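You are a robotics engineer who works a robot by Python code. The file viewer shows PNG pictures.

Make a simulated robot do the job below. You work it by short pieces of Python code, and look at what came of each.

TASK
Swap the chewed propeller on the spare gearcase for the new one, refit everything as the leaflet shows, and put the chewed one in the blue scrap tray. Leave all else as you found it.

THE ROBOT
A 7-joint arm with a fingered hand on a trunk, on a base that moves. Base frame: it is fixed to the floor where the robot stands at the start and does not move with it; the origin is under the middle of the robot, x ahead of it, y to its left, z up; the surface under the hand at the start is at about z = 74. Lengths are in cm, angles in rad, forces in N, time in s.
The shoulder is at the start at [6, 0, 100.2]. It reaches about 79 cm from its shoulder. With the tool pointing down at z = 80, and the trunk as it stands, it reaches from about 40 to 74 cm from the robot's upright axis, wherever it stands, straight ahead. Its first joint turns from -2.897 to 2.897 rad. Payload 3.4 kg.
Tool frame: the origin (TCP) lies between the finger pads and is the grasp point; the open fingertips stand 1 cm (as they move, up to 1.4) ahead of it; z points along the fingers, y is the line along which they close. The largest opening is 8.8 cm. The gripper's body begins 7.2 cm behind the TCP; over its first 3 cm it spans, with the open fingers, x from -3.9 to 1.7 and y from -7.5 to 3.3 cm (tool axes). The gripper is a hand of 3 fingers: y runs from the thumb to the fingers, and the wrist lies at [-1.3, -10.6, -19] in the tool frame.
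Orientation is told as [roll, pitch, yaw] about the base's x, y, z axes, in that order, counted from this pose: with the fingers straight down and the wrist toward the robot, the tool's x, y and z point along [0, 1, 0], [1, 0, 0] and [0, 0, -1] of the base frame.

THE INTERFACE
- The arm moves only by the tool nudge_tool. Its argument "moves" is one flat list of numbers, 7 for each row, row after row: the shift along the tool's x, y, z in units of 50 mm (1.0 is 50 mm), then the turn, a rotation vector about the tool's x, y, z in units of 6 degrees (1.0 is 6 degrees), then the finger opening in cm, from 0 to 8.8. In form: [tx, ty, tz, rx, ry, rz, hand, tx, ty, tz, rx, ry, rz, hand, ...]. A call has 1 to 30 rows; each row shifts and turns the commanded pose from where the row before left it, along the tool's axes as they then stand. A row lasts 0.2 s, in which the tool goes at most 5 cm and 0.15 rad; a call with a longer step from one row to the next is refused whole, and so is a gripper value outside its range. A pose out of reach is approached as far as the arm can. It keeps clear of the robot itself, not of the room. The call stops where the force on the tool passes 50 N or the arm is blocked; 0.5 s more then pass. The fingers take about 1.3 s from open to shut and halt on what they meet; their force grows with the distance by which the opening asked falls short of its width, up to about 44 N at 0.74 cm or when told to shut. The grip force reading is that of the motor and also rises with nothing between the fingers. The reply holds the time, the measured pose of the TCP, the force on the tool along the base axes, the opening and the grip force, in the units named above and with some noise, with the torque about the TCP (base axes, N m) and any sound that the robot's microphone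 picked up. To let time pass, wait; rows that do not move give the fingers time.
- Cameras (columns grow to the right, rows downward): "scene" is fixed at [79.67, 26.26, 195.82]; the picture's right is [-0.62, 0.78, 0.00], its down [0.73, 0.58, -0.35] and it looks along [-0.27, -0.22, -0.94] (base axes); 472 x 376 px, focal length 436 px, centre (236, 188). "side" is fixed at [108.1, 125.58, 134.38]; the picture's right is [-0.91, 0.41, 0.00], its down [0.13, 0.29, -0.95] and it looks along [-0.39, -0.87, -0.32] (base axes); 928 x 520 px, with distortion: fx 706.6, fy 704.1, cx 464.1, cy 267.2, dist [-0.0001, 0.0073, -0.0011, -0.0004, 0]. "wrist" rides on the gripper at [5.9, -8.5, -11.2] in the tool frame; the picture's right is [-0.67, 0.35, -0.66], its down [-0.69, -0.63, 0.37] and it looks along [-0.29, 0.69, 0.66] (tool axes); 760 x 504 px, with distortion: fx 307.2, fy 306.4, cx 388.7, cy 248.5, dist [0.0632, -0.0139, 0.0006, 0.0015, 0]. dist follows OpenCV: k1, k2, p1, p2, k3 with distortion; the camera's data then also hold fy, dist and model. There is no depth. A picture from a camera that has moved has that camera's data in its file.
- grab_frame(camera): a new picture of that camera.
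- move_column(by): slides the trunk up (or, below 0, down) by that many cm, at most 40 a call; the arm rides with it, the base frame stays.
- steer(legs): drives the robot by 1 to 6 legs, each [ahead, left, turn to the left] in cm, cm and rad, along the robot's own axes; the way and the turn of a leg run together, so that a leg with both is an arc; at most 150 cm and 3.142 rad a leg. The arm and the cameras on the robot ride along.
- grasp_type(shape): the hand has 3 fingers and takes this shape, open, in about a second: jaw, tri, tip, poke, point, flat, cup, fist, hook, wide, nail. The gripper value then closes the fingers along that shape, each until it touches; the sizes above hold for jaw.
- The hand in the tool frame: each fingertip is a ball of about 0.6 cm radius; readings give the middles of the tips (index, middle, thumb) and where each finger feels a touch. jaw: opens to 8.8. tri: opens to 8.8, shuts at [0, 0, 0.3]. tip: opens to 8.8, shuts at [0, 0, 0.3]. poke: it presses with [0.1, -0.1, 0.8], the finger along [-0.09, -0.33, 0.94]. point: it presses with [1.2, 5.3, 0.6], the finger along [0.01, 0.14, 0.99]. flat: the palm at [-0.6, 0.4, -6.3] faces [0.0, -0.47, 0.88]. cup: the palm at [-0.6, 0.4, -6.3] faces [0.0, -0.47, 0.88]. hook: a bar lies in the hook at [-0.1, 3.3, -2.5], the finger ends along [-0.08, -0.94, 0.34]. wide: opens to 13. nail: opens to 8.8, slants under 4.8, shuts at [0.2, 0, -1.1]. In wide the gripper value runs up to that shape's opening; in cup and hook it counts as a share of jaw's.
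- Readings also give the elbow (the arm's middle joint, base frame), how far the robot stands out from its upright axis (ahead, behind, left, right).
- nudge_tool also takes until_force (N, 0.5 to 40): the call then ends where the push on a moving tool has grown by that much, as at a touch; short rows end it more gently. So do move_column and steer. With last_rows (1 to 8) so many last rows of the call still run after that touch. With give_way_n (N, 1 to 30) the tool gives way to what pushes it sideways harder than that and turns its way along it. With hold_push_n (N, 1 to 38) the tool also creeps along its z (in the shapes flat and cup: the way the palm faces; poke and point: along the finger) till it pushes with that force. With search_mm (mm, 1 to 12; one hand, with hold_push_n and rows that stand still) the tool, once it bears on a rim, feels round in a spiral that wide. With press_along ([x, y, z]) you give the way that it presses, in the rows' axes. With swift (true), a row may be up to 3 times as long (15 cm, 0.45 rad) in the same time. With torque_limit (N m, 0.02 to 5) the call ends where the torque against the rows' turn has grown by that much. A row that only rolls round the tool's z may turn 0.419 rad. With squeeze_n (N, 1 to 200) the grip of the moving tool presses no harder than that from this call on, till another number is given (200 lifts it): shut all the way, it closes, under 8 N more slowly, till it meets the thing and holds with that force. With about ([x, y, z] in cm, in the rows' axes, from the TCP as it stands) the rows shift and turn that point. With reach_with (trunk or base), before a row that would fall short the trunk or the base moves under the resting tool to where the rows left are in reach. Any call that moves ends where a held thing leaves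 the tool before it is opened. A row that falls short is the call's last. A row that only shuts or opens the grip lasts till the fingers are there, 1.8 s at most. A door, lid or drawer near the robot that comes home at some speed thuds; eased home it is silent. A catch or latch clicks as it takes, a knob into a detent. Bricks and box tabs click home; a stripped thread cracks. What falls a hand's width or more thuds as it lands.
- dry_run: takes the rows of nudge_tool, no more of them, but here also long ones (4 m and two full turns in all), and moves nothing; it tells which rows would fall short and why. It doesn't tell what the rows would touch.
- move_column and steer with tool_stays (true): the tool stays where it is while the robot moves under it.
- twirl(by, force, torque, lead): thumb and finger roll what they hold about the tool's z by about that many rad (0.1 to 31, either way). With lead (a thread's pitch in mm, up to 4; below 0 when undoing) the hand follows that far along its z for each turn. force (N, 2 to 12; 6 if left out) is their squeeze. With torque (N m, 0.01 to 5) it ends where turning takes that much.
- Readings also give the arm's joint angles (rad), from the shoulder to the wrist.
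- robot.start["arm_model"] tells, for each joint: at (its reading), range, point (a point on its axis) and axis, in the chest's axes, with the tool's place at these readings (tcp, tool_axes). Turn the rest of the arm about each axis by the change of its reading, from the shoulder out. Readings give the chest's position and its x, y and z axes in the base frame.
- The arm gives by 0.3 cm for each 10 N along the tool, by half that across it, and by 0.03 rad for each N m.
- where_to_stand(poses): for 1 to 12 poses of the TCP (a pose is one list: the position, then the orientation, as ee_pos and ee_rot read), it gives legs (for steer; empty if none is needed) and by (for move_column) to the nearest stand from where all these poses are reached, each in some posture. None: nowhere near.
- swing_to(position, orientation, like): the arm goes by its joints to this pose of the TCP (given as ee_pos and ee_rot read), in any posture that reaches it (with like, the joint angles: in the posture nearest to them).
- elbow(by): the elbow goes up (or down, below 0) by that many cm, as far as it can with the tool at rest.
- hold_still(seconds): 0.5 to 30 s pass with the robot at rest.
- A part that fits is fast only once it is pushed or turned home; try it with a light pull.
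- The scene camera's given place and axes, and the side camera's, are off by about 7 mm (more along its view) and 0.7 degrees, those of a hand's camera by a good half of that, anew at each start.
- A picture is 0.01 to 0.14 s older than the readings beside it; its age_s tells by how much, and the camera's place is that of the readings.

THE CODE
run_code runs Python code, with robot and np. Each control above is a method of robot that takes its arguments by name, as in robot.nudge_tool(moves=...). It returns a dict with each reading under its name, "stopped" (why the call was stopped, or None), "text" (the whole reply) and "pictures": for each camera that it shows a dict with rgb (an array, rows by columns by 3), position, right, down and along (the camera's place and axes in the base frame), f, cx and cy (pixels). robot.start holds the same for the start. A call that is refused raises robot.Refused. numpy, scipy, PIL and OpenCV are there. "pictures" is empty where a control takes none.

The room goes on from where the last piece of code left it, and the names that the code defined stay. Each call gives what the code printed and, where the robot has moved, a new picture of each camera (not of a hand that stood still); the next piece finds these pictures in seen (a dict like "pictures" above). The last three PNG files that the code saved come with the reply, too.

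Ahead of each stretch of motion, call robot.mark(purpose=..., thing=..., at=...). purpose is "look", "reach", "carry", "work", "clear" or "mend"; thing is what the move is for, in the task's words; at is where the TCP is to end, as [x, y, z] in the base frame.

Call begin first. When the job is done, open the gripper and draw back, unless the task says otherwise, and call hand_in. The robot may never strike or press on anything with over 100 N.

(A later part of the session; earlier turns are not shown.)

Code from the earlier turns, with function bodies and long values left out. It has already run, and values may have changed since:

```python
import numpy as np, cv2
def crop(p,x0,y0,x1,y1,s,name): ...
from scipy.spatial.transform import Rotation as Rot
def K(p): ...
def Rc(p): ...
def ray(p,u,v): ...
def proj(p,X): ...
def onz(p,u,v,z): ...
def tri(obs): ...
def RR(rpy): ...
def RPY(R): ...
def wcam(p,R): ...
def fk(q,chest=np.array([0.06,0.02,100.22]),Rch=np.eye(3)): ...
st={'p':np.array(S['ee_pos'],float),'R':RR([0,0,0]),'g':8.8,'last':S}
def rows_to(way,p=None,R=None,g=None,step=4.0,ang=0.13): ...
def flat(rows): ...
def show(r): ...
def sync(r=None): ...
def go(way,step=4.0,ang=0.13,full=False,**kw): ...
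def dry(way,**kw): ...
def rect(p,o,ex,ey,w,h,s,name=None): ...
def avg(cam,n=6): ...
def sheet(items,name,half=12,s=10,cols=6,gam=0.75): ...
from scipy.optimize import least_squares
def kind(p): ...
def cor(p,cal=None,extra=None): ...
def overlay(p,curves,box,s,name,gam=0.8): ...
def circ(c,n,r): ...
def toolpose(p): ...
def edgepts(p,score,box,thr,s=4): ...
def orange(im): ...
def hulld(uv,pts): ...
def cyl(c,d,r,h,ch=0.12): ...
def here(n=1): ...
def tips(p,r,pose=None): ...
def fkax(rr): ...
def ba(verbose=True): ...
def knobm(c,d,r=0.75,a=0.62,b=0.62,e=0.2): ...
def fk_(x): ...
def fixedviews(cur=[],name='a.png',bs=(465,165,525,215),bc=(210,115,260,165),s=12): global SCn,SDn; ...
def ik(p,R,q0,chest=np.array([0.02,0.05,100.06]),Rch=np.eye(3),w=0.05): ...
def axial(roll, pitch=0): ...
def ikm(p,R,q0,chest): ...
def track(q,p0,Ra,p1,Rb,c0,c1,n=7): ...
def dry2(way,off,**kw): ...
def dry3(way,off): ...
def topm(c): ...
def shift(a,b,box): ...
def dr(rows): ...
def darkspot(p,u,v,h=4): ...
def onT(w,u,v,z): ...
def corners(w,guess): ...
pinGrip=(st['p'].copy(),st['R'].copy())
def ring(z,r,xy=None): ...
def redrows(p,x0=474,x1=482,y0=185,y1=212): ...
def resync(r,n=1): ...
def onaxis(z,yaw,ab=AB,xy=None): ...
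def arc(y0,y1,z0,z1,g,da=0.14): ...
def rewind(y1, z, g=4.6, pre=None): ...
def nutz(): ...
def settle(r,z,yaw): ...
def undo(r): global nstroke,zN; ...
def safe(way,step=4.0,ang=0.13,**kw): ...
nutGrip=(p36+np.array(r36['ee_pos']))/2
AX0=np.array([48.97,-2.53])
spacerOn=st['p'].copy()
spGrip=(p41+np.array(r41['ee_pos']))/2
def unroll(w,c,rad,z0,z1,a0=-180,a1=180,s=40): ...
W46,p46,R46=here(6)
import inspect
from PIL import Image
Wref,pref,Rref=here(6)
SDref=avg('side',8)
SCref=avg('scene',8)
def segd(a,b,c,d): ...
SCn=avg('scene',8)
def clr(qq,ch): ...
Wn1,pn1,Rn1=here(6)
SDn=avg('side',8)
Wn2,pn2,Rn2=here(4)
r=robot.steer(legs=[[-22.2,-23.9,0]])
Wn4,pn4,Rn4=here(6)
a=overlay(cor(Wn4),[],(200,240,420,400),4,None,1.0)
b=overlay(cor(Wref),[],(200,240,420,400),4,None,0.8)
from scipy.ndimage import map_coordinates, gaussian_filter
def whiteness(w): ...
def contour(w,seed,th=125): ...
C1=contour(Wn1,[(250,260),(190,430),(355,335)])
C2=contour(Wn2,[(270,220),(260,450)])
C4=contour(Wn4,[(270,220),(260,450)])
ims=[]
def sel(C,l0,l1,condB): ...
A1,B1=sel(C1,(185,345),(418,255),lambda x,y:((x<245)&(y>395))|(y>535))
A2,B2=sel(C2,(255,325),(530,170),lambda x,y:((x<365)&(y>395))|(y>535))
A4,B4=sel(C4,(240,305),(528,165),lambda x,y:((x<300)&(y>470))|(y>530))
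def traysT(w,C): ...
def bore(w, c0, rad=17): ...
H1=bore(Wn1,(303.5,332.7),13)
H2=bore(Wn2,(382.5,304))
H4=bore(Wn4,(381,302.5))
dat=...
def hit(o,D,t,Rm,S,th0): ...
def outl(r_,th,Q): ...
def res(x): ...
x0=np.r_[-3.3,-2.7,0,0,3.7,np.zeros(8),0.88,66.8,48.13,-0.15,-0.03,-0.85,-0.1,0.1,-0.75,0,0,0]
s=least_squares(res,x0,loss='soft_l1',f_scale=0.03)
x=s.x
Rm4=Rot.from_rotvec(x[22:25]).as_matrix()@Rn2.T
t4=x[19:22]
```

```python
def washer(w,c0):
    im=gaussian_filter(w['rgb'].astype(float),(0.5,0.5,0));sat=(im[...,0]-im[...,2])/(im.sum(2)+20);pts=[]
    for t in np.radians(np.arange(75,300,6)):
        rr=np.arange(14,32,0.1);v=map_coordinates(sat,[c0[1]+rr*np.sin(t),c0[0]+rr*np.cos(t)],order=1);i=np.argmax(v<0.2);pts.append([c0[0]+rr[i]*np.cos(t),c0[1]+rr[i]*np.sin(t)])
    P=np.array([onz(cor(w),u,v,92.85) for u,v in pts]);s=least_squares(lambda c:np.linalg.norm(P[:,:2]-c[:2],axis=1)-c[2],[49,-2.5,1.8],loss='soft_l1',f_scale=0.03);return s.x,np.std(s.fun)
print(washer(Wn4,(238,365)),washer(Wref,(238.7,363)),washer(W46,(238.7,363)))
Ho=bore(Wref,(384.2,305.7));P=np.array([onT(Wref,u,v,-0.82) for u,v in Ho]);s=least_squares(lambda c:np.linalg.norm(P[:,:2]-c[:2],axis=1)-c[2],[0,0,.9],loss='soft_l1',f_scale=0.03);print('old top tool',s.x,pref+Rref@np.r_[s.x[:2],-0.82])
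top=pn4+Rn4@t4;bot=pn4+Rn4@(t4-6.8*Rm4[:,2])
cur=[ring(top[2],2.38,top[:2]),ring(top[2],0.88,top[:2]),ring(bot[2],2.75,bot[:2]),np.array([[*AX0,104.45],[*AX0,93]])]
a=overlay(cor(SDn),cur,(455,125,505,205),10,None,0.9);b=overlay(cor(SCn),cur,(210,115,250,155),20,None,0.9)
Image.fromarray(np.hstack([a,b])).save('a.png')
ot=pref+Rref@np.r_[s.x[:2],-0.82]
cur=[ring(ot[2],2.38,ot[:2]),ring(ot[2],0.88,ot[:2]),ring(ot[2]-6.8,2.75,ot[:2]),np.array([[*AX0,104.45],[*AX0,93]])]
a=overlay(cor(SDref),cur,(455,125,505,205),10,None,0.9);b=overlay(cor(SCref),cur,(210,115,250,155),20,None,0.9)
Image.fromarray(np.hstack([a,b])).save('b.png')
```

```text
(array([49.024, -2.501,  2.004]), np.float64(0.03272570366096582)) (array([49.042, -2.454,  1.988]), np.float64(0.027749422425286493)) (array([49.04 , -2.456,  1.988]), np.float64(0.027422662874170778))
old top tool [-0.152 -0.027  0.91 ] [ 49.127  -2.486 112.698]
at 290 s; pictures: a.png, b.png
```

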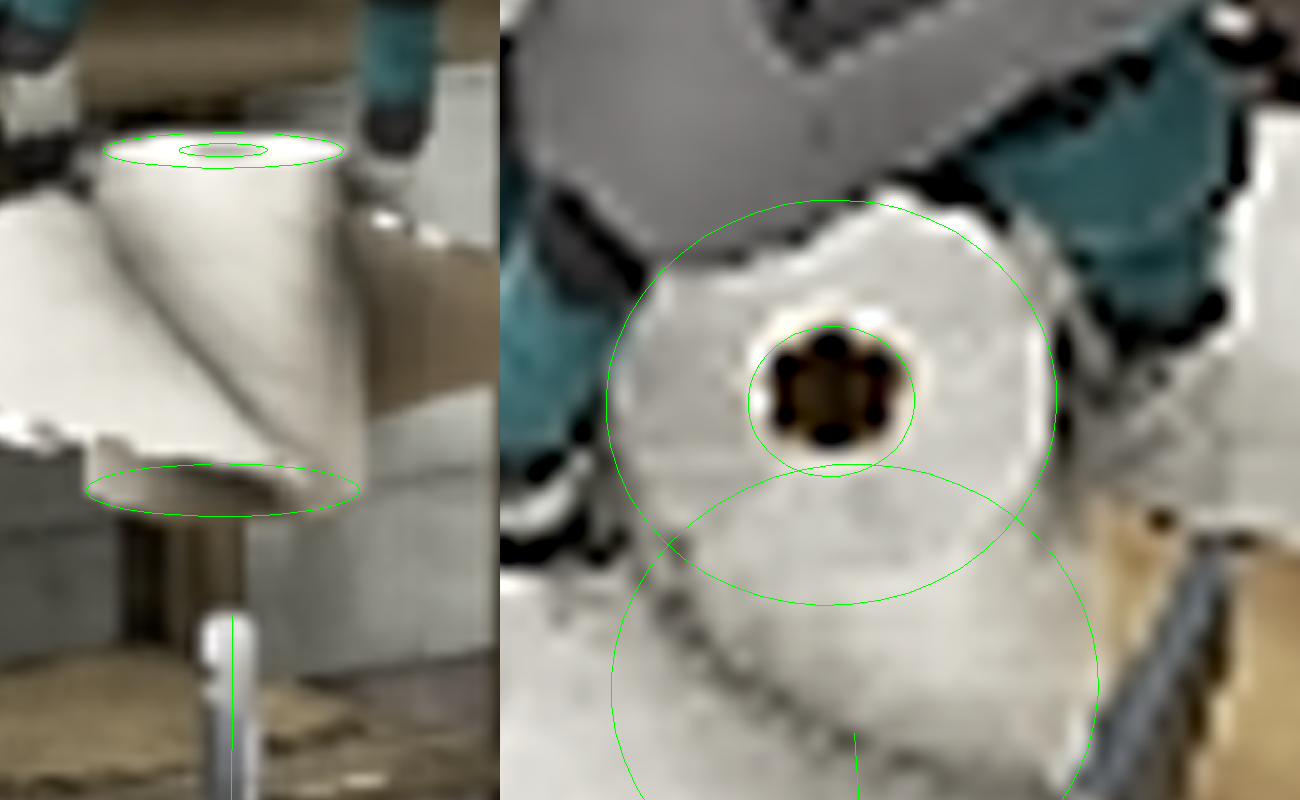

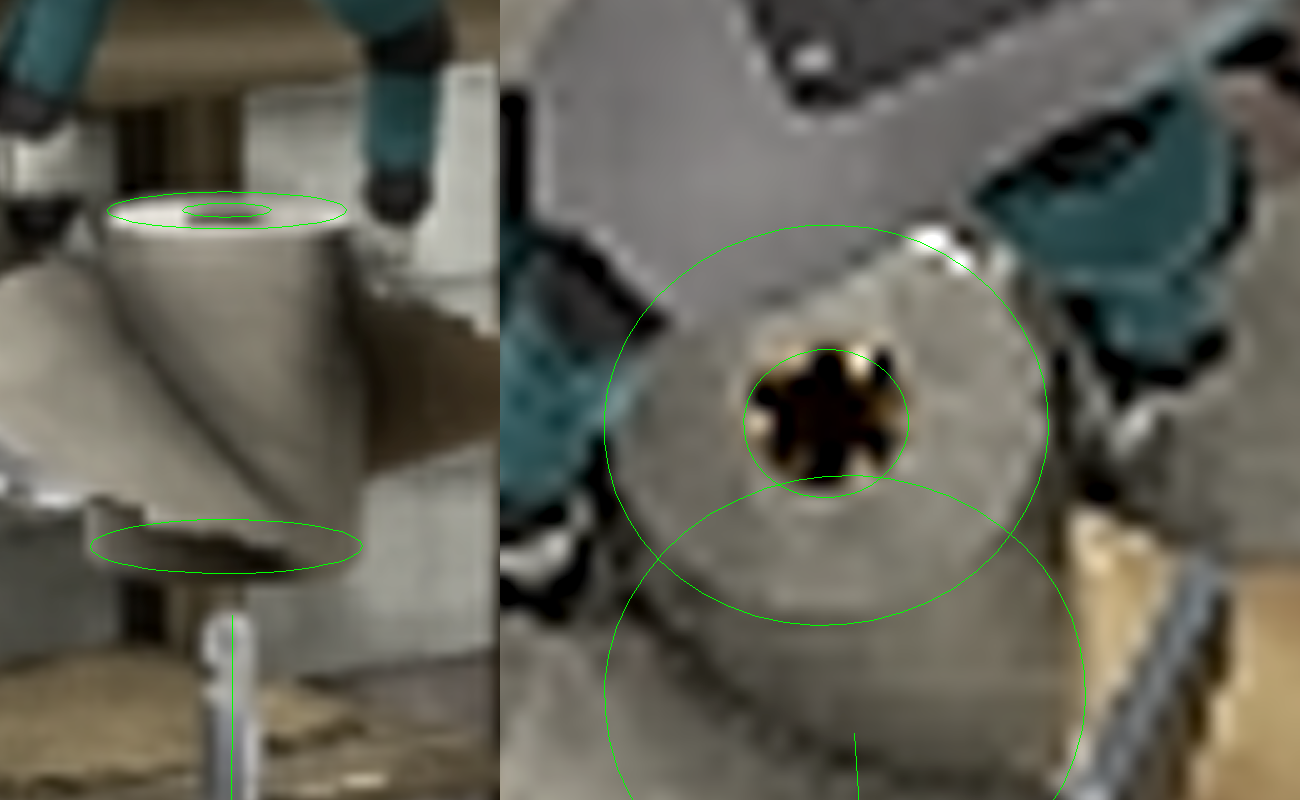

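```python
SH=np.array([49.02,-2.48])
def alignprop(p,R,t,Rm,z,daz=0.0):
    a=R@Rm[:,2];ax=np.cross(a,[0,0,1.]);Rc_=Rot.from_rotvec([0,0,daz]).as_matrix()@Rot.from_rotvec(ax).as_matrix();Rn=Rc_@R
    pn=np.r_[SH,0]-Rn@t;pn[2]=z
    return st['p']+(pn-p),Rc_@st['R']
pt,Rt=alignprop(pn4,Rn4,t4,Rm4,111.0,0.012);print(pt,RPY(Rt))
r=go([(pt,Rt,0,1.2)])
XM=x.copy()
def propfit(w,prev):
    C=contour(w,[(270,220),(260,450)]);A,B=sel(C,(240,305),(528,165),lambda x,y:((x<300)&(y>500))|(y>530));H=bore(w,(381,302.5))
    d=[traysT(w,c) for c in (A[::12],B[::12],H)]
    def f(y):
        Rm=Rot.from_rotvec(y[3:]).as_matrix()@Rn2.T;t=y[:3];out=[outl(*hit(*d[j],t,Rm,XM[:4],th0),XM[4:13]) for j,th0 in enumerate(np.radians([70,190]))]
        o,D=d[2];o=Rm.T@(o-t);D=D@Rm;X=o+D*(-o[2]/D[:,2])[:,None];out.append(np.hypot(X[:,0],X[:,1])-XM[13]);return np.concatenate(out)
    s=least_squares(f,prev,loss='soft_l1',f_scale=0.03);return s.x,s.x[:3],Rot.from_rotvec(s.x[3:]).as_matrix()@Rn2.T,np.median(np.abs(s.fun))
Wn5,pn5,Rn5=here(6)
y5,t5,Rm5,e=propfit(Wn5,XM[19:25]);print(y5,e,pn5)
print('top',pn5+Rn5@t5,'bottom',pn5+Rn5@(t5-6.8*Rm5[:,2]),'washer',washer(Wn5,(241,362)))
fixedviews([np.array([[*SH,112],[*SH,93]])],'b.png',bs=(455,135,505,215),bc=(210,115,260,195),s=10)
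```

```text
[ 48.895  -2.575 111.005] [-0.016  0.001 -0.614]
{'stopped': None, 'clock': 291.3, 'ee_pos': [48.83, -2.51, 110.98], 'ee_rot': [-0.013, -0.001, -0.618], 'force': [0.3, 0.3, -4.2], 'moment': [-0.02, -0.03, 0.0], 'grip_width': 3.97, 'grasp_force': 25.3, 'joint angles': [-0.302, 0.314, -0.147, 1.522, -0.527, 0.906, 1.031]}
[ 0.068 -0.027 -0.849 -0.002  0.009 -0.04 ] 0.014423193572220327 [ 48.972  -2.571 110.974]
top [ 48.995  -2.49  111.822] bottom [ 48.995  -2.517 105.022] washer (array([48.988, -2.404,  1.992]), np.float64(0.24100885149438572))
at 291 s; pictures: scene, wrist, side, b.png
```

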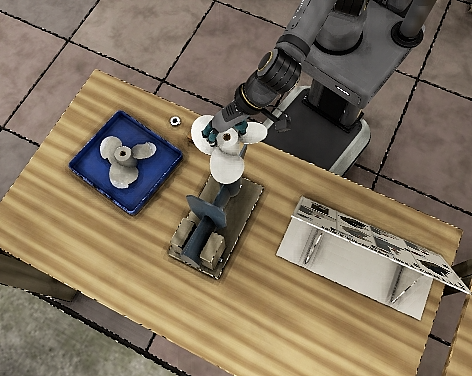

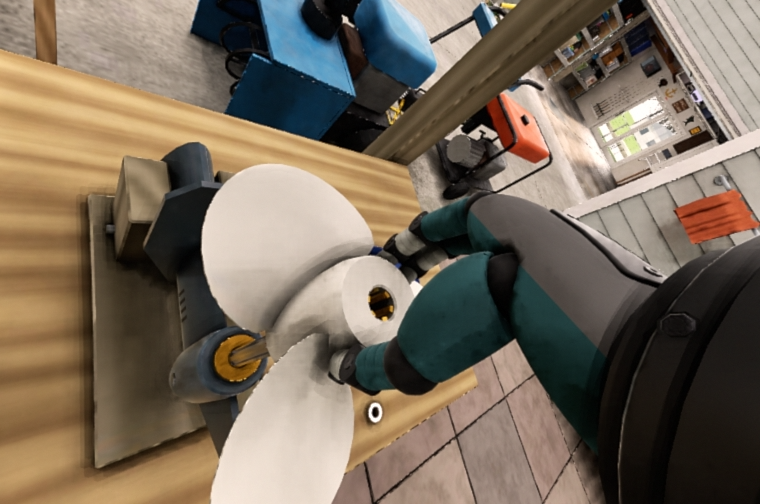

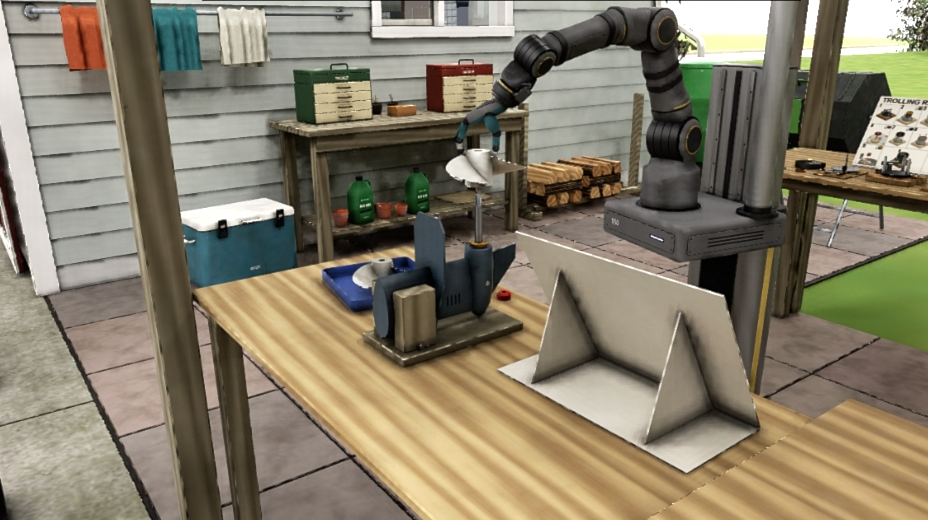

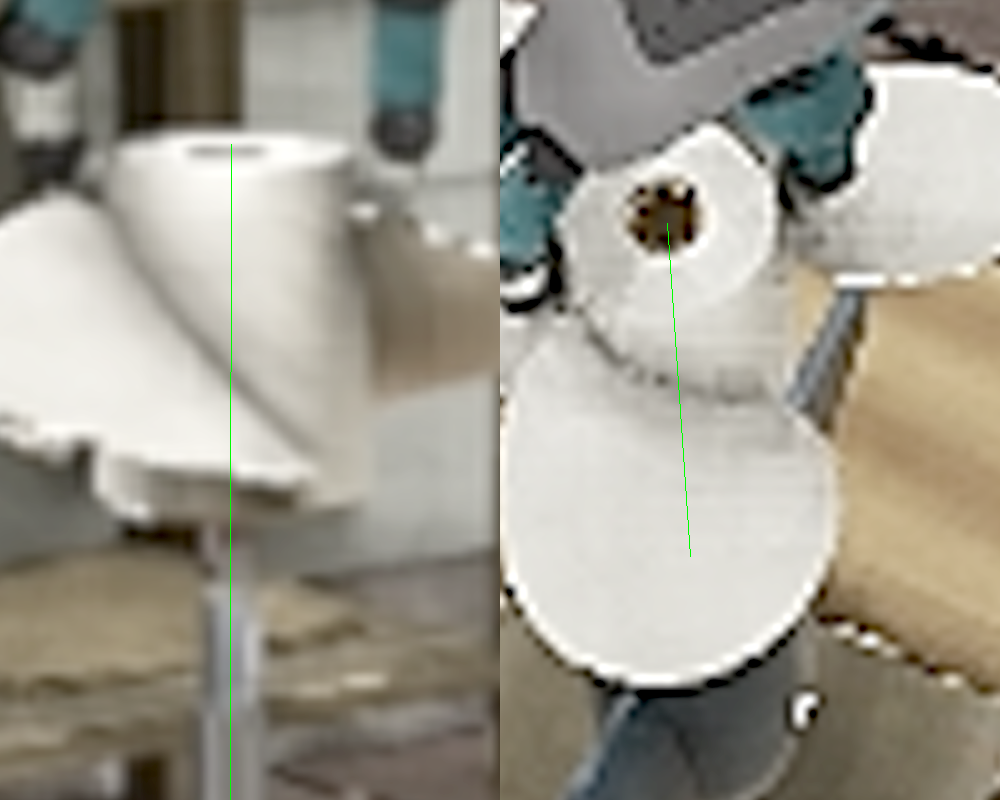

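```python
def teeth(R,Rm): return np.degrees(np.arctan2(*(R@Rm@[np.cos(np.radians(43.9)),np.sin(np.radians(43.9)),0])[1::-1]))%60
print(teeth(Rn5,Rm5))
SH=np.array([49.0,-2.47])
pt,Rt=alignprop(pn5,Rn5,t5,Rm5,110.7,np.radians(12.3-teeth(Rn5,Rm5)));print(pt,RPY(Rt))
r=go([(pt,Rt,0),(pt-[0,0,3.4],None,0,0.5)],until_force=4,full=True)
Wn6,pn6,Rn6=here(6)
y6,t6,Rm6,e=propfit(Wn6,y5);print(y6,e,pn6,teeth(Rn6,Rm6))
print('top',pn6+Rn6@t6,'bottom',pn6+Rn6@(t6-6.8*Rm6[:,2]))
```

```text
15.375159344522107
[ 48.896  -2.55  110.732] [-0.013  0.003 -0.668]
clock: 293.3
ee_pos: [48.77, -2.47, 108.67]
ee_rot: [-0.013, 0.004, -0.667]
force: [0.7, -0.8, -3.1]
moment: [-0.06, -0.07, 0.0]
grip_width: 3.97
grasp_force: 24.9
shape: jaw
fingertips: [[0.58, 2.89, 0.2], [-0.83, 2.81, 0.37], [0.06, -2.98, 0.21]]
touch: [[0.56, 2.7, 0.28], [-0.63, 2.47, 0.48], [-0.02, -2.56, 0.33]]
joint angles: [-0.321, 0.346, -0.161, 1.552, -0.553, 0.883, 1.122]
elbow: [9.79, -1.68, 134.13]
joints allow a turn about the tool's z of: [1.222, -2.443]
trunk travel left (down, up): [-58.3, 0.7]
robot x, y, heading: [-7.98, -5.22, 0.002]
stands out: [61.2, 27.0, 26.3, 26.3]
chest position: [-7.89, -4.85, 111.14]
chest axes: [[1.0, -0.0003, -0.0002], [0.0003, 1.0, -0.0005], [0.0002, 0.0005, 1.0]]
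stopped in row 8: the force on the tool changed by as much as was asked; the commanded pose now lies on the row's line, as far along as the tool got
[ 0.128  0.018 -0.8   -0.004  0.    -0.024] 0.01780172950912895 [ 48.967  -2.671 108.649] 11.730991752205604
top [ 49.068  -2.578 109.448] bottom [ 49.022  -2.613 102.648]
at 293 s; pictures: scene, wrist, side
```

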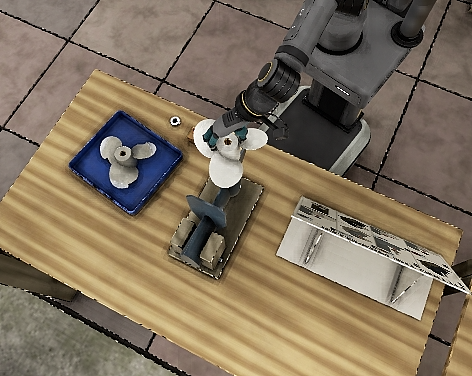

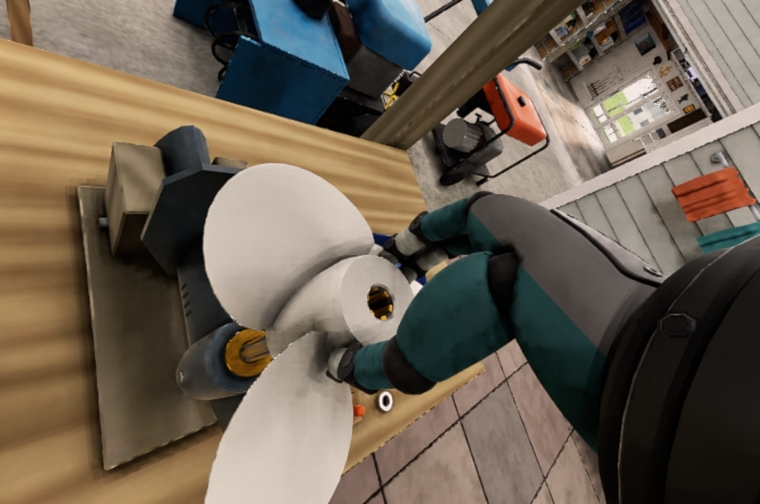

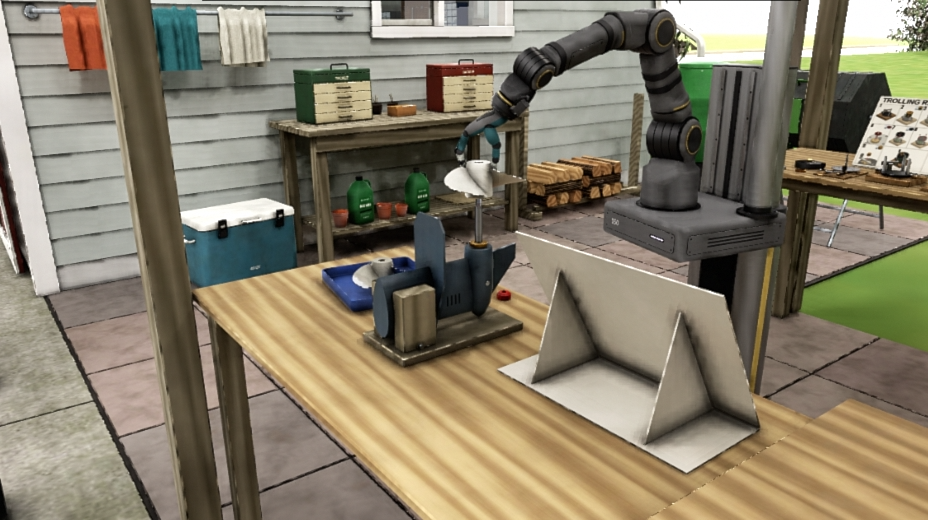

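```python
pt=st['p']+[0.05,-0.03,-0.15]
r=go([(pt,None,0),(np.r_[pt[:2],105.3],None,0,0.5)],until_force=7,full=True)
Wn7,pn7,Rn7=here(6)
y7,t7,Rm7,e=propfit(Wn7,y6);print(y7,e,pn7,teeth(Rn7,Rm7))
print('top',pn7+Rn7@t7,'bottom',pn7+Rn7@(t7-6.8*Rm7[:,2]))
```

```text
clock: 294.5
ee_pos: [48.79, -2.51, 108.66]
ee_rot: [-0.013, 0.004, -0.667]
force: [0.0, -0.5, -0.8]
moment: [-0.01, -0.05, 0.02]
grip_width: 3.97
grasp_force: 24.6
shape: jaw
fingertips: [[0.58, 2.89, 0.2], [-0.83, 2.81, 0.37], [0.07, -3.03, 0.33]]
touch: [[0.58, 2.69, 0.31], [-0.75, 2.49, 0.38], [0.06, -2.53, 0.31]]
joint angles: [-0.319, 0.347, -0.161, 1.55, -0.55, 0.883, 1.119]
elbow: [9.79, -1.68, 134.13]
joints allow a turn about the tool's z of: [1.222, -2.443]
trunk travel left (down, up): [-58.4, 0.6]
robot x, y, heading: [-7.98, -5.21, 0.002]
stands out: [61.3, 27.0, 26.3, 26.3]
chest position: [-7.92, -4.84, 111.13]
chest axes: [[1.0, -0.0003, 0.0001], [0.0003, 1.0, -0.0006], [-0.0001, 0.0006, 1.0]]
stopped in row 4: the force on the tool changed by as much as was asked; the commanded pose now lies on the row's line, as far along as the tool got
[ 0.209  0.008 -0.828 -0.003 -0.005 -0.002] 0.018959434794853847 [ 48.98   -2.71  108.637] 10.477294193891188
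top [ 49.124  -2.547 109.462] bottom [ 49.043  -2.6   102.663]
at 295 s; pictures: scene, wrist, side
```

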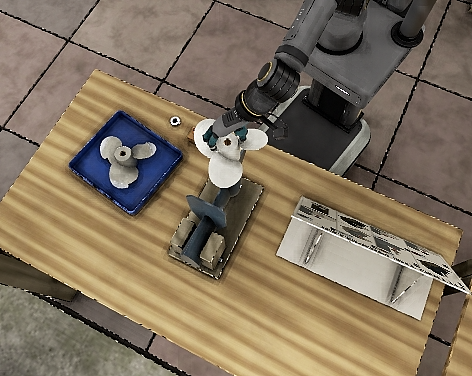

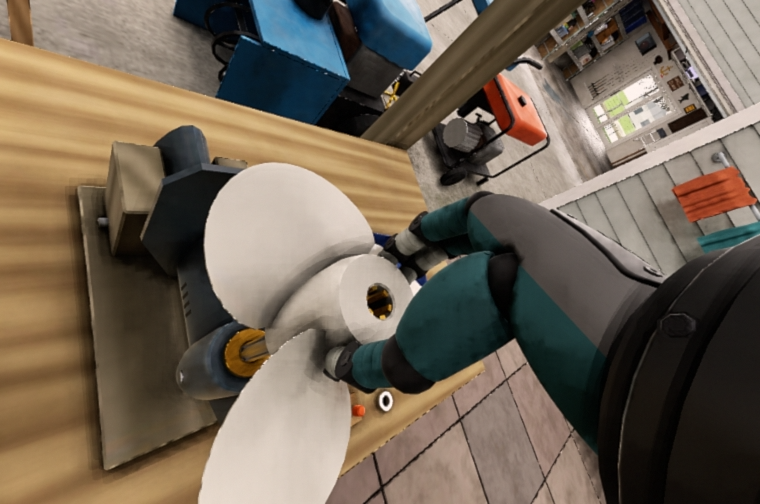

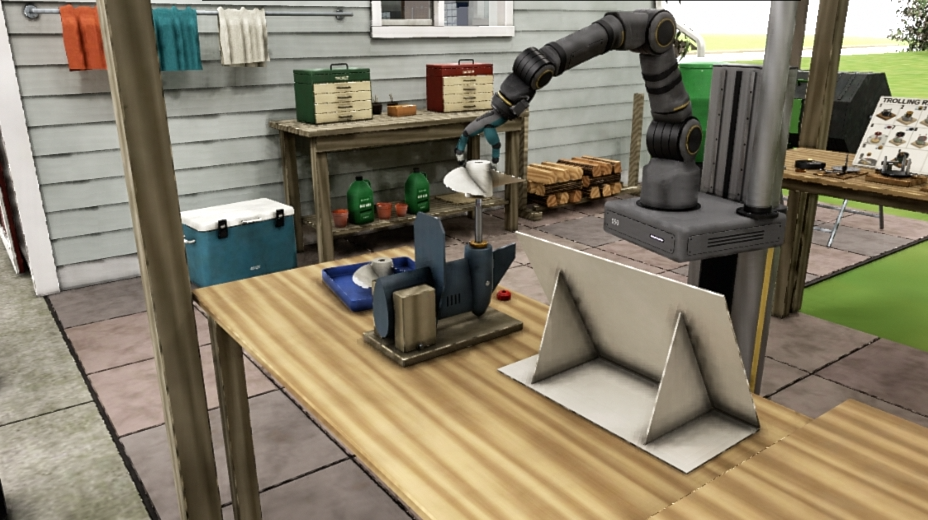

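```python
robot.mark(purpose='work',thing='new propeller',at=[48.85,-2.55,99.05])
r=robot.nudge_tool(moves=[0,0,0,0,0,0,0]*3,hold_push_n=6,search_mm=2);print(r['text']);sync(r)
Wn8,pn8,Rn8=here(6)
y8,t8,Rm8,e=propfit(Wn8,y7);print(y8,e,pn8,teeth(Rn8,Rm8))
print('top',pn8+Rn8@t8,'bottom',pn8+Rn8@(t8-6.8*Rm8[:,2]))
```

```text
clock: 303.4
ee_pos: [49.05, -2.75, 106.29]
ee_rot: [-0.011, 0.011, -0.673]
force: [-0.2, 0.2, -4.5]
mean force: [0.42, -0.44, -1.0]
moment: [0.03, -0.01, 0.02]
grip_width: 3.94
grasp_force: 25.1
shape: jaw
fingertips: [[0.58, 2.89, 0.2], [-0.83, 2.81, 0.37], [-0.03, -2.96, 0.29]]
touch: [[0.61, 2.58, 0.3], [-0.74, 2.53, 0.37], [0.06, -2.6, 0.31]]
joint angles: [-0.325, 0.372, -0.173, 1.592, -0.565, 0.826, 1.162]
elbow: [10.22, -1.39, 133.95]
joints allow a turn about the tool's z of: [1.222, -2.443]
the tool went since the first touch: [0.07, -0.14, -2.36]
trunk travel left (down, up): [-58.4, 0.6]
robot x, y, heading: [-7.98, -5.21, 0.002]
stands out: [61.3, 27.0, 26.3, 26.3]
chest position: [-7.89, -4.82, 111.13]
chest axes: [[1.0, -0.0003, -0.0002], [0.0003, 1.0, -0.0007], [0.0002, 0.0007, 1.0]]
stopped in row 3: it sank and bears again, or is held from two sides; the commanded pose is now the measured one
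[ 0.119 -0.014 -0.798  0.002  0.015 -0.024] 0.018102087151951718 [ 48.989  -2.835 106.379] 11.316996416074165
top [ 49.063  -2.732 107.175] bottom [ 49.023  -2.64  100.376]
at 303 s; pictures: scene, wrist, side
```

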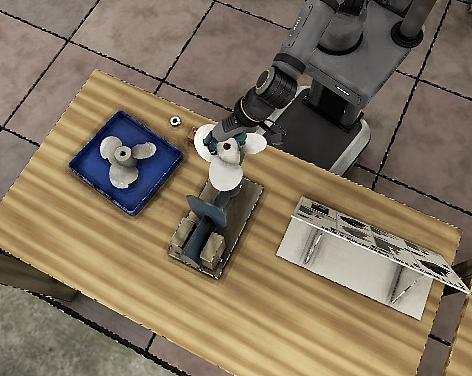

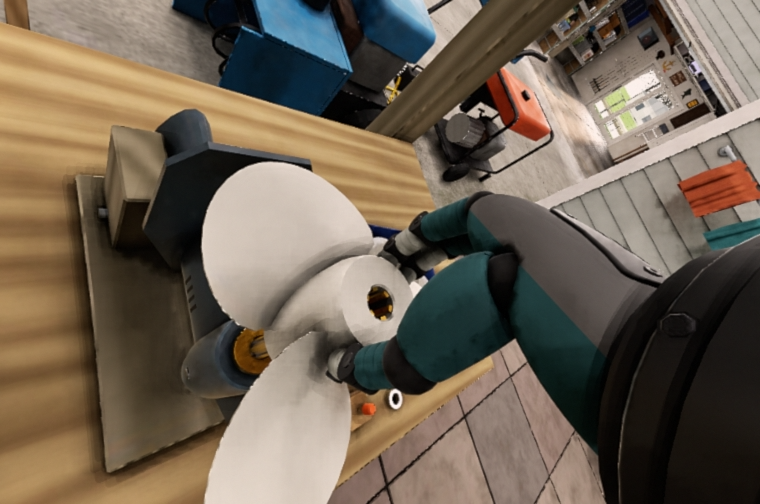

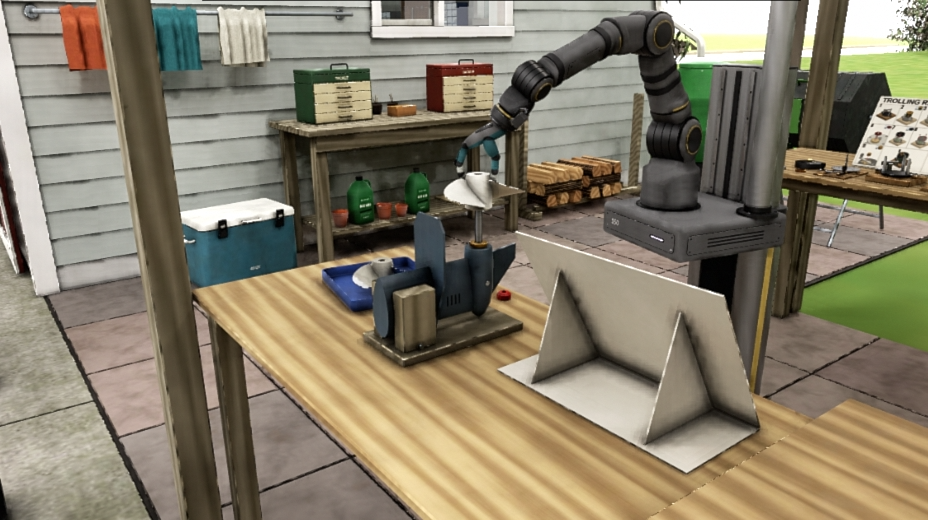

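```python
bot=pn8+Rn8@(t8-6.8*Rm8[:,2]);SH=bot[:2].copy()
pt,Rt=alignprop(pn8,Rn8,t8,Rm8,pn8[2],np.radians(12.5-teeth(Rn8,Rm8)));print(pt,RPY(Rt),st['p'])
r=go([(pt,Rt,0),(pt-[0,0,1.2],None,0,0.3),(np.r_[pt[:2],99.6],None,0,0.5)],until_force=6,full=True)
Wn9,pn9,Rn9=here(6)
y9,t9,Rm9,e=propfit(Wn9,y8);print(y9,e,pn9,teeth(Rn9,Rm9))
print('top',pn9+Rn9@t9,'bottom',pn9+Rn9@(t9-6.8*Rm9[:,2]))
```

```text
[ 49.017  -2.67  106.29 ] [-0.018 -0.002 -0.652] [ 49.05  -2.75 106.29]
clock: 307.2
ee_pos: [48.81, -2.65, 99.73]
ee_rot: [-0.012, 0.0, -0.655]
force: [0.9, -0.9, -3.7]
moment: [-0.01, 0.0, 0.01]
grip_width: 3.94
grasp_force: 24.7
shape: jaw
fingertips: [[0.43, 2.89, 0.24], [-0.83, 2.81, 0.37], [-0.03, -2.96, 0.29]]
touch: [[0.43, 2.66, 0.22], [-0.63, 2.49, 0.37], [0.05, -2.53, 0.31]]
joint angles: [-0.363, 0.464, -0.213, 1.695, -0.656, 0.654, 1.306]
elbow: [12.15, -0.42, 133.03]
joints allow a turn about the tool's z of: [1.396, -2.618]
trunk travel left (down, up): [-58.4, 0.6]
robot x, y, heading: [-7.98, -5.22, 0.002]
stands out: [61.3, 27.0, 26.3, 26.3]
chest position: [-7.88, -4.84, 111.15]
chest axes: [[1.0, -0.0003, -0.0003], [0.0003, 1.0, -0.0006], [0.0003, 0.0006, 1.0]]
[ 0.165 -0.015 -0.774 -0.003  0.001 -0.006] 0.019840446652557853 [48.912 -2.787 99.702] 11.352742348479357
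top [ 49.006  -2.639 100.474] bottom [48.972 -2.698 93.674]
at 307 s; pictures: scene, wrist, side
```

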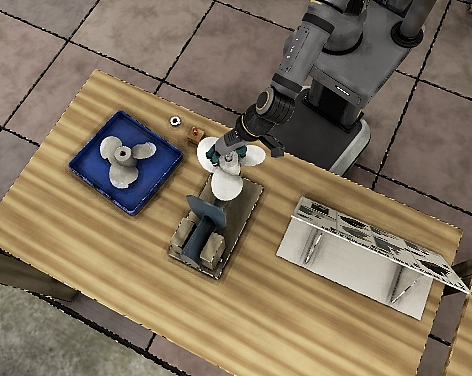

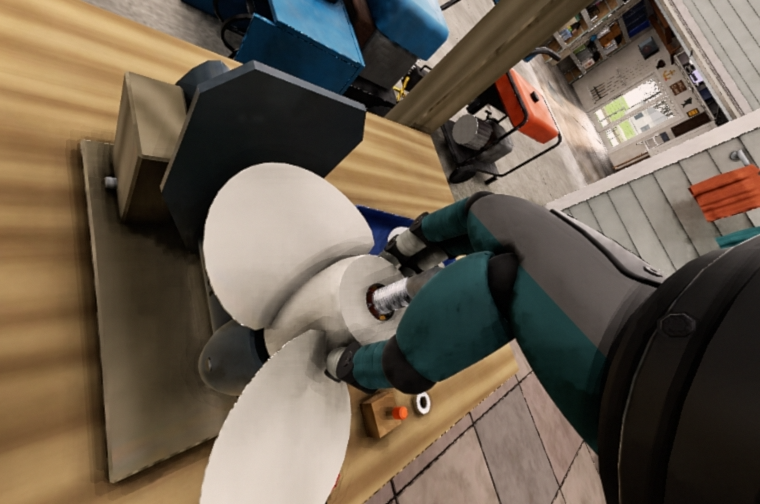

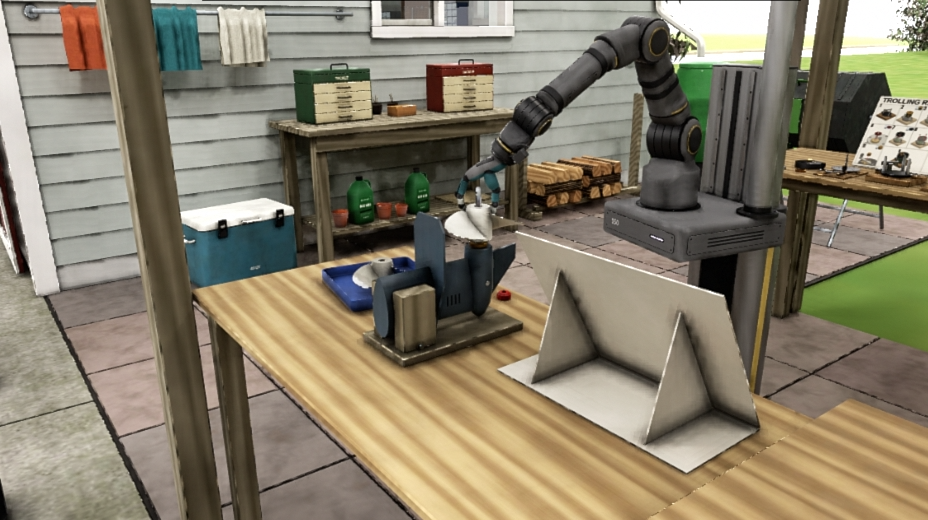

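```python
r=go([(st['p']-[0,0,1.1],None,0,0.3)],until_force=7,full=True)
Wn10,pn10,Rn10=here(6)
y10,t10,Rm10,e=propfit(Wn10,y9);print(y10,e,pn10,teeth(Rn10,Rm10))
print('top',pn10+Rn10@t10,'bottom',pn10+Rn10@(t10-6.8*Rm10[:,2]))
fixedviews([ring(99.85,2.38,AX0),ring(93.1,2.75,AX0)],'b.png',bs=(450,180,510,260),bc=(200,130,260,210),s=10)
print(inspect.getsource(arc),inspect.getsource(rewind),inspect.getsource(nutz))
print(spGrip,spacerOn,nutGrip,pinGrip)
```

```text
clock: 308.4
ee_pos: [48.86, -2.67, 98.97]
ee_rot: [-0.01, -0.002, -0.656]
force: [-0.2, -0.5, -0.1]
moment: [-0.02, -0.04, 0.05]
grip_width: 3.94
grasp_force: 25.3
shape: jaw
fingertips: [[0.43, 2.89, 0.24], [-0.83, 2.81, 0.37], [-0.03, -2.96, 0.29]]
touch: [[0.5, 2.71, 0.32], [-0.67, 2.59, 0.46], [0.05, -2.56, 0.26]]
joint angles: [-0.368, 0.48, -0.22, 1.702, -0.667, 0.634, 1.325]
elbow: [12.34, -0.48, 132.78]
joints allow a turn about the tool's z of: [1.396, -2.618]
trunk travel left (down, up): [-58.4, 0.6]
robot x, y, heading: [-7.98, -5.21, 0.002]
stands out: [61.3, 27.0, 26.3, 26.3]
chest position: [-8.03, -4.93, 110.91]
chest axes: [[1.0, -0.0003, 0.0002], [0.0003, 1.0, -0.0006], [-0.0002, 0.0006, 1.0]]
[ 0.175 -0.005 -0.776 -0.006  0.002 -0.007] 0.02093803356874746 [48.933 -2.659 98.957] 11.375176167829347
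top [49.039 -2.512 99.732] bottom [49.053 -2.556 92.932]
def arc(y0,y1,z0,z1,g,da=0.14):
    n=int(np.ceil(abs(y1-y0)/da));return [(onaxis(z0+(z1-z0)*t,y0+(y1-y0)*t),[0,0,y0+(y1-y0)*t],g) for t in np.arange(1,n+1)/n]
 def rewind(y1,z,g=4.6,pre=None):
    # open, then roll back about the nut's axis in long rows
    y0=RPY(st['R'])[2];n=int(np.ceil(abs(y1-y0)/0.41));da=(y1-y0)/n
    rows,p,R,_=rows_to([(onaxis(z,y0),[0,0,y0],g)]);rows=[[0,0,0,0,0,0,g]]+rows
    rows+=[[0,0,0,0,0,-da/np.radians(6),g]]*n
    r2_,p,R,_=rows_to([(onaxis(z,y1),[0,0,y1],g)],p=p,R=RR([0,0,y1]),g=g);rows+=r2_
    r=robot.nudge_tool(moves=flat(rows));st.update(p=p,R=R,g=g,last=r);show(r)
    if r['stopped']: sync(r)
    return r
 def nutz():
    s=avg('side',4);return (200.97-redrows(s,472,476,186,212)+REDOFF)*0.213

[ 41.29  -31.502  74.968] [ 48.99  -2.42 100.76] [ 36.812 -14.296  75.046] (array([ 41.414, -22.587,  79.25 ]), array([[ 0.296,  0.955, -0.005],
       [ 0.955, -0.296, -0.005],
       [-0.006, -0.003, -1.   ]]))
at 308 s; pictures: scene, wrist, side, b.png
```

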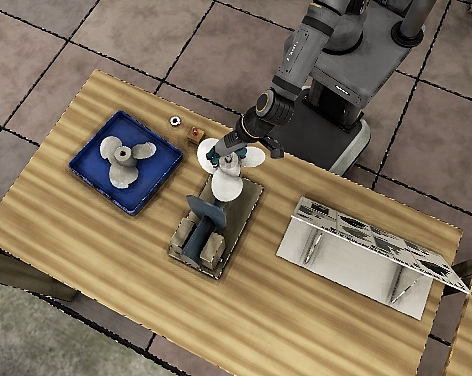

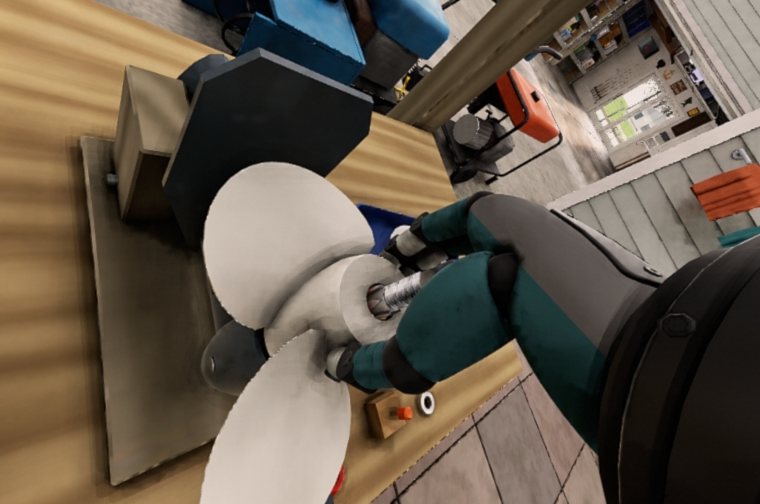

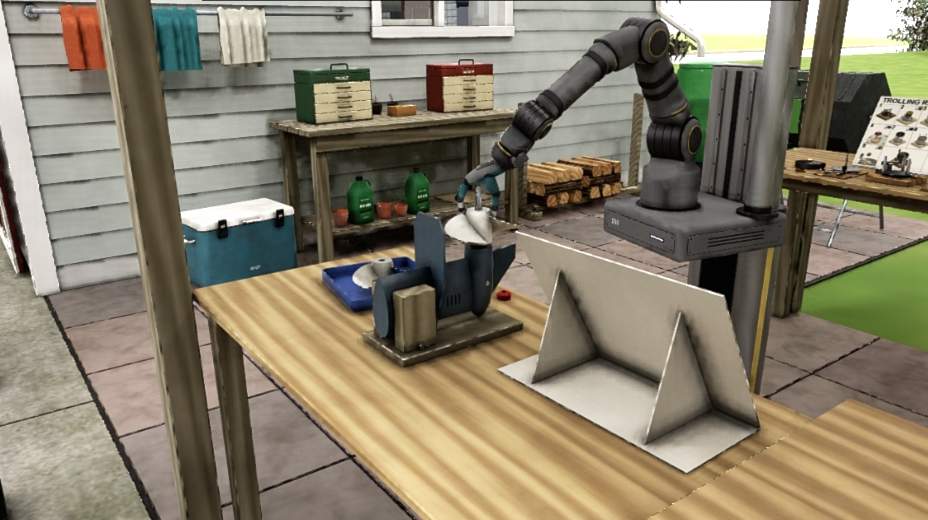

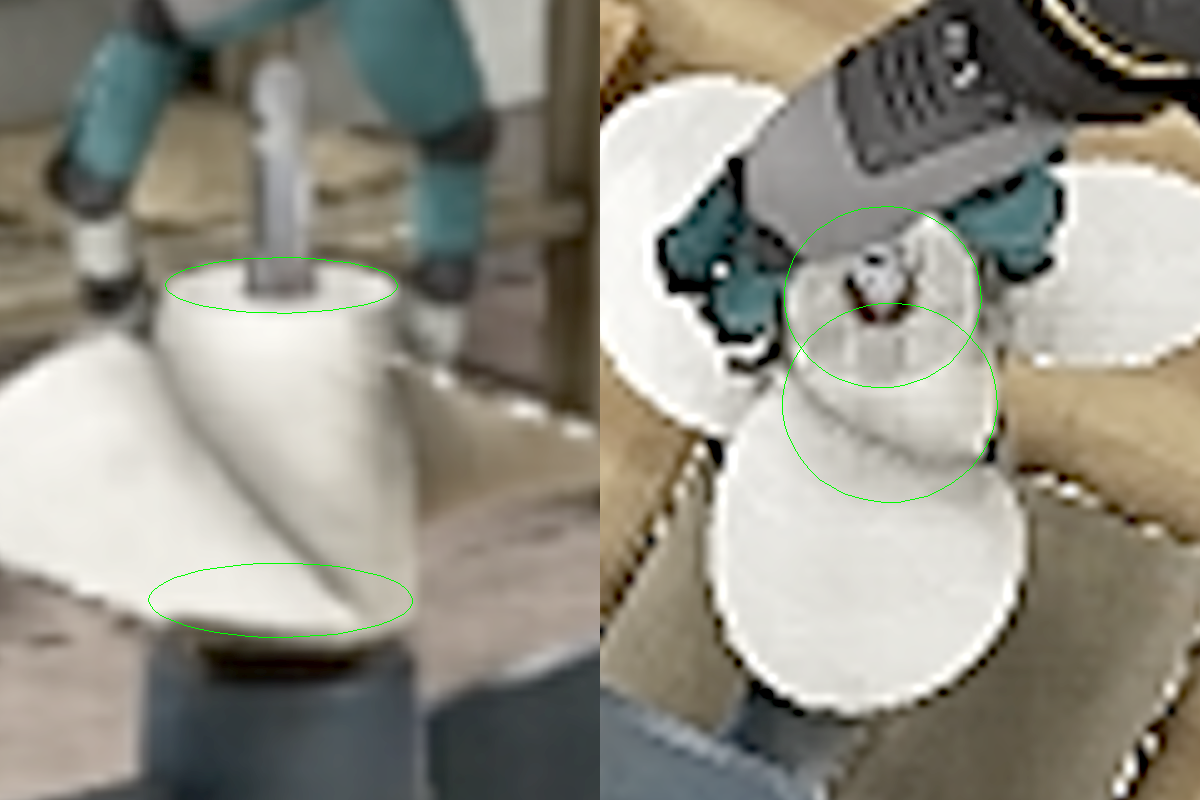

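```python
robot.mark(purpose='clear',thing='new propeller',at=[48.9,-2.7,106.8])
p0=st['p'].copy();p0[2]=98.97+ (st['p'][2]-98.97)
r=go([(p0,None,6.2)])
robot.mark(purpose='reach',thing='grey spacer',at=list(spGrip))
r=safe([(np.r_[p0[:2],106.6],[0,0,-0.62],6.2),([47,-11,107.5],[0,0,-0.55],5.6),([43.5,-23,100],[0,0,-0.42],4.6),([41.6,-30.5,87],[0,0,-0.3],3.9),(spGrip+[0,0,3.0],None,3.9,3.0)])
print(r['text'])
Ws1,ps1,Rs1=here(6)
overlay(cor(Ws1),[ring(75.05,1.45,spGrip[:2])],(280,250,420,390),7,'a.png',1.0)
```

```text
{'stopped': None, 'clock': 310.6, 'ee_pos': [48.82, -2.57, 98.97], 'ee_rot': [-0.012, 0.0, -0.656], 'force': [-0.1, -0.1, 0.8], 'moment': [-0.03, -0.01, -0.01], 'grip_width': 6.44, 'grasp_force': 0.1, 'joint angles': [-0.365, 0.482, -0.218, 1.696, -0.661, 0.637, 1.318]}
{'stopped': None, 'clock': 314.8, 'ee_pos': [41.08, -31.39, 77.88], 'ee_rot': [0.008, 0.002, -0.305], 'force': [0.2, 0.7, -0.7], 'moment': [-0.02, -0.01, -0.01], 'grip_width': 3.93, 'grasp_force': 0.1, 'joint angles': [0.969, 1.019, 0.38, 1.698, -0.054, -0.108, -0.496]}
clock: 314.8
ee_pos: [41.08, -31.39, 77.88]
ee_rot: [0.008, 0.002, -0.305]
force: [0.2, 0.7, -0.7]
moment: [-0.02, -0.01, -0.01]
grip_width: 3.93
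grasp_force: 0.1
shape: jaw
fingertips: [[0.45, 2.6, 0.37], [-0.88, 2.56, 0.31], [-0.01, -2.54, 0.28]]
joint angles: [0.969, 1.019, 0.38, 1.698, -0.054, -0.108, -0.496]
elbow: [12.6, -23.86, 122.01]
joints allow a turn about the tool's z of: [0.698, -1.571]
trunk travel left (down, up): [-58.3, 0.7]
robot x, y, heading: [-7.98, -5.22, 0.002]
stands out: [54.1, 27.0, 26.3, 30.9]
chest position: [-7.83, -4.89, 111.07]
chest axes: [[1.0, -0.0003, 0.0002], [0.0003, 1.0, 0.0001], [-0.0002, -0.0001, 1.0]]
at 315 s; pictures: scene, wrist, side, a.png
```

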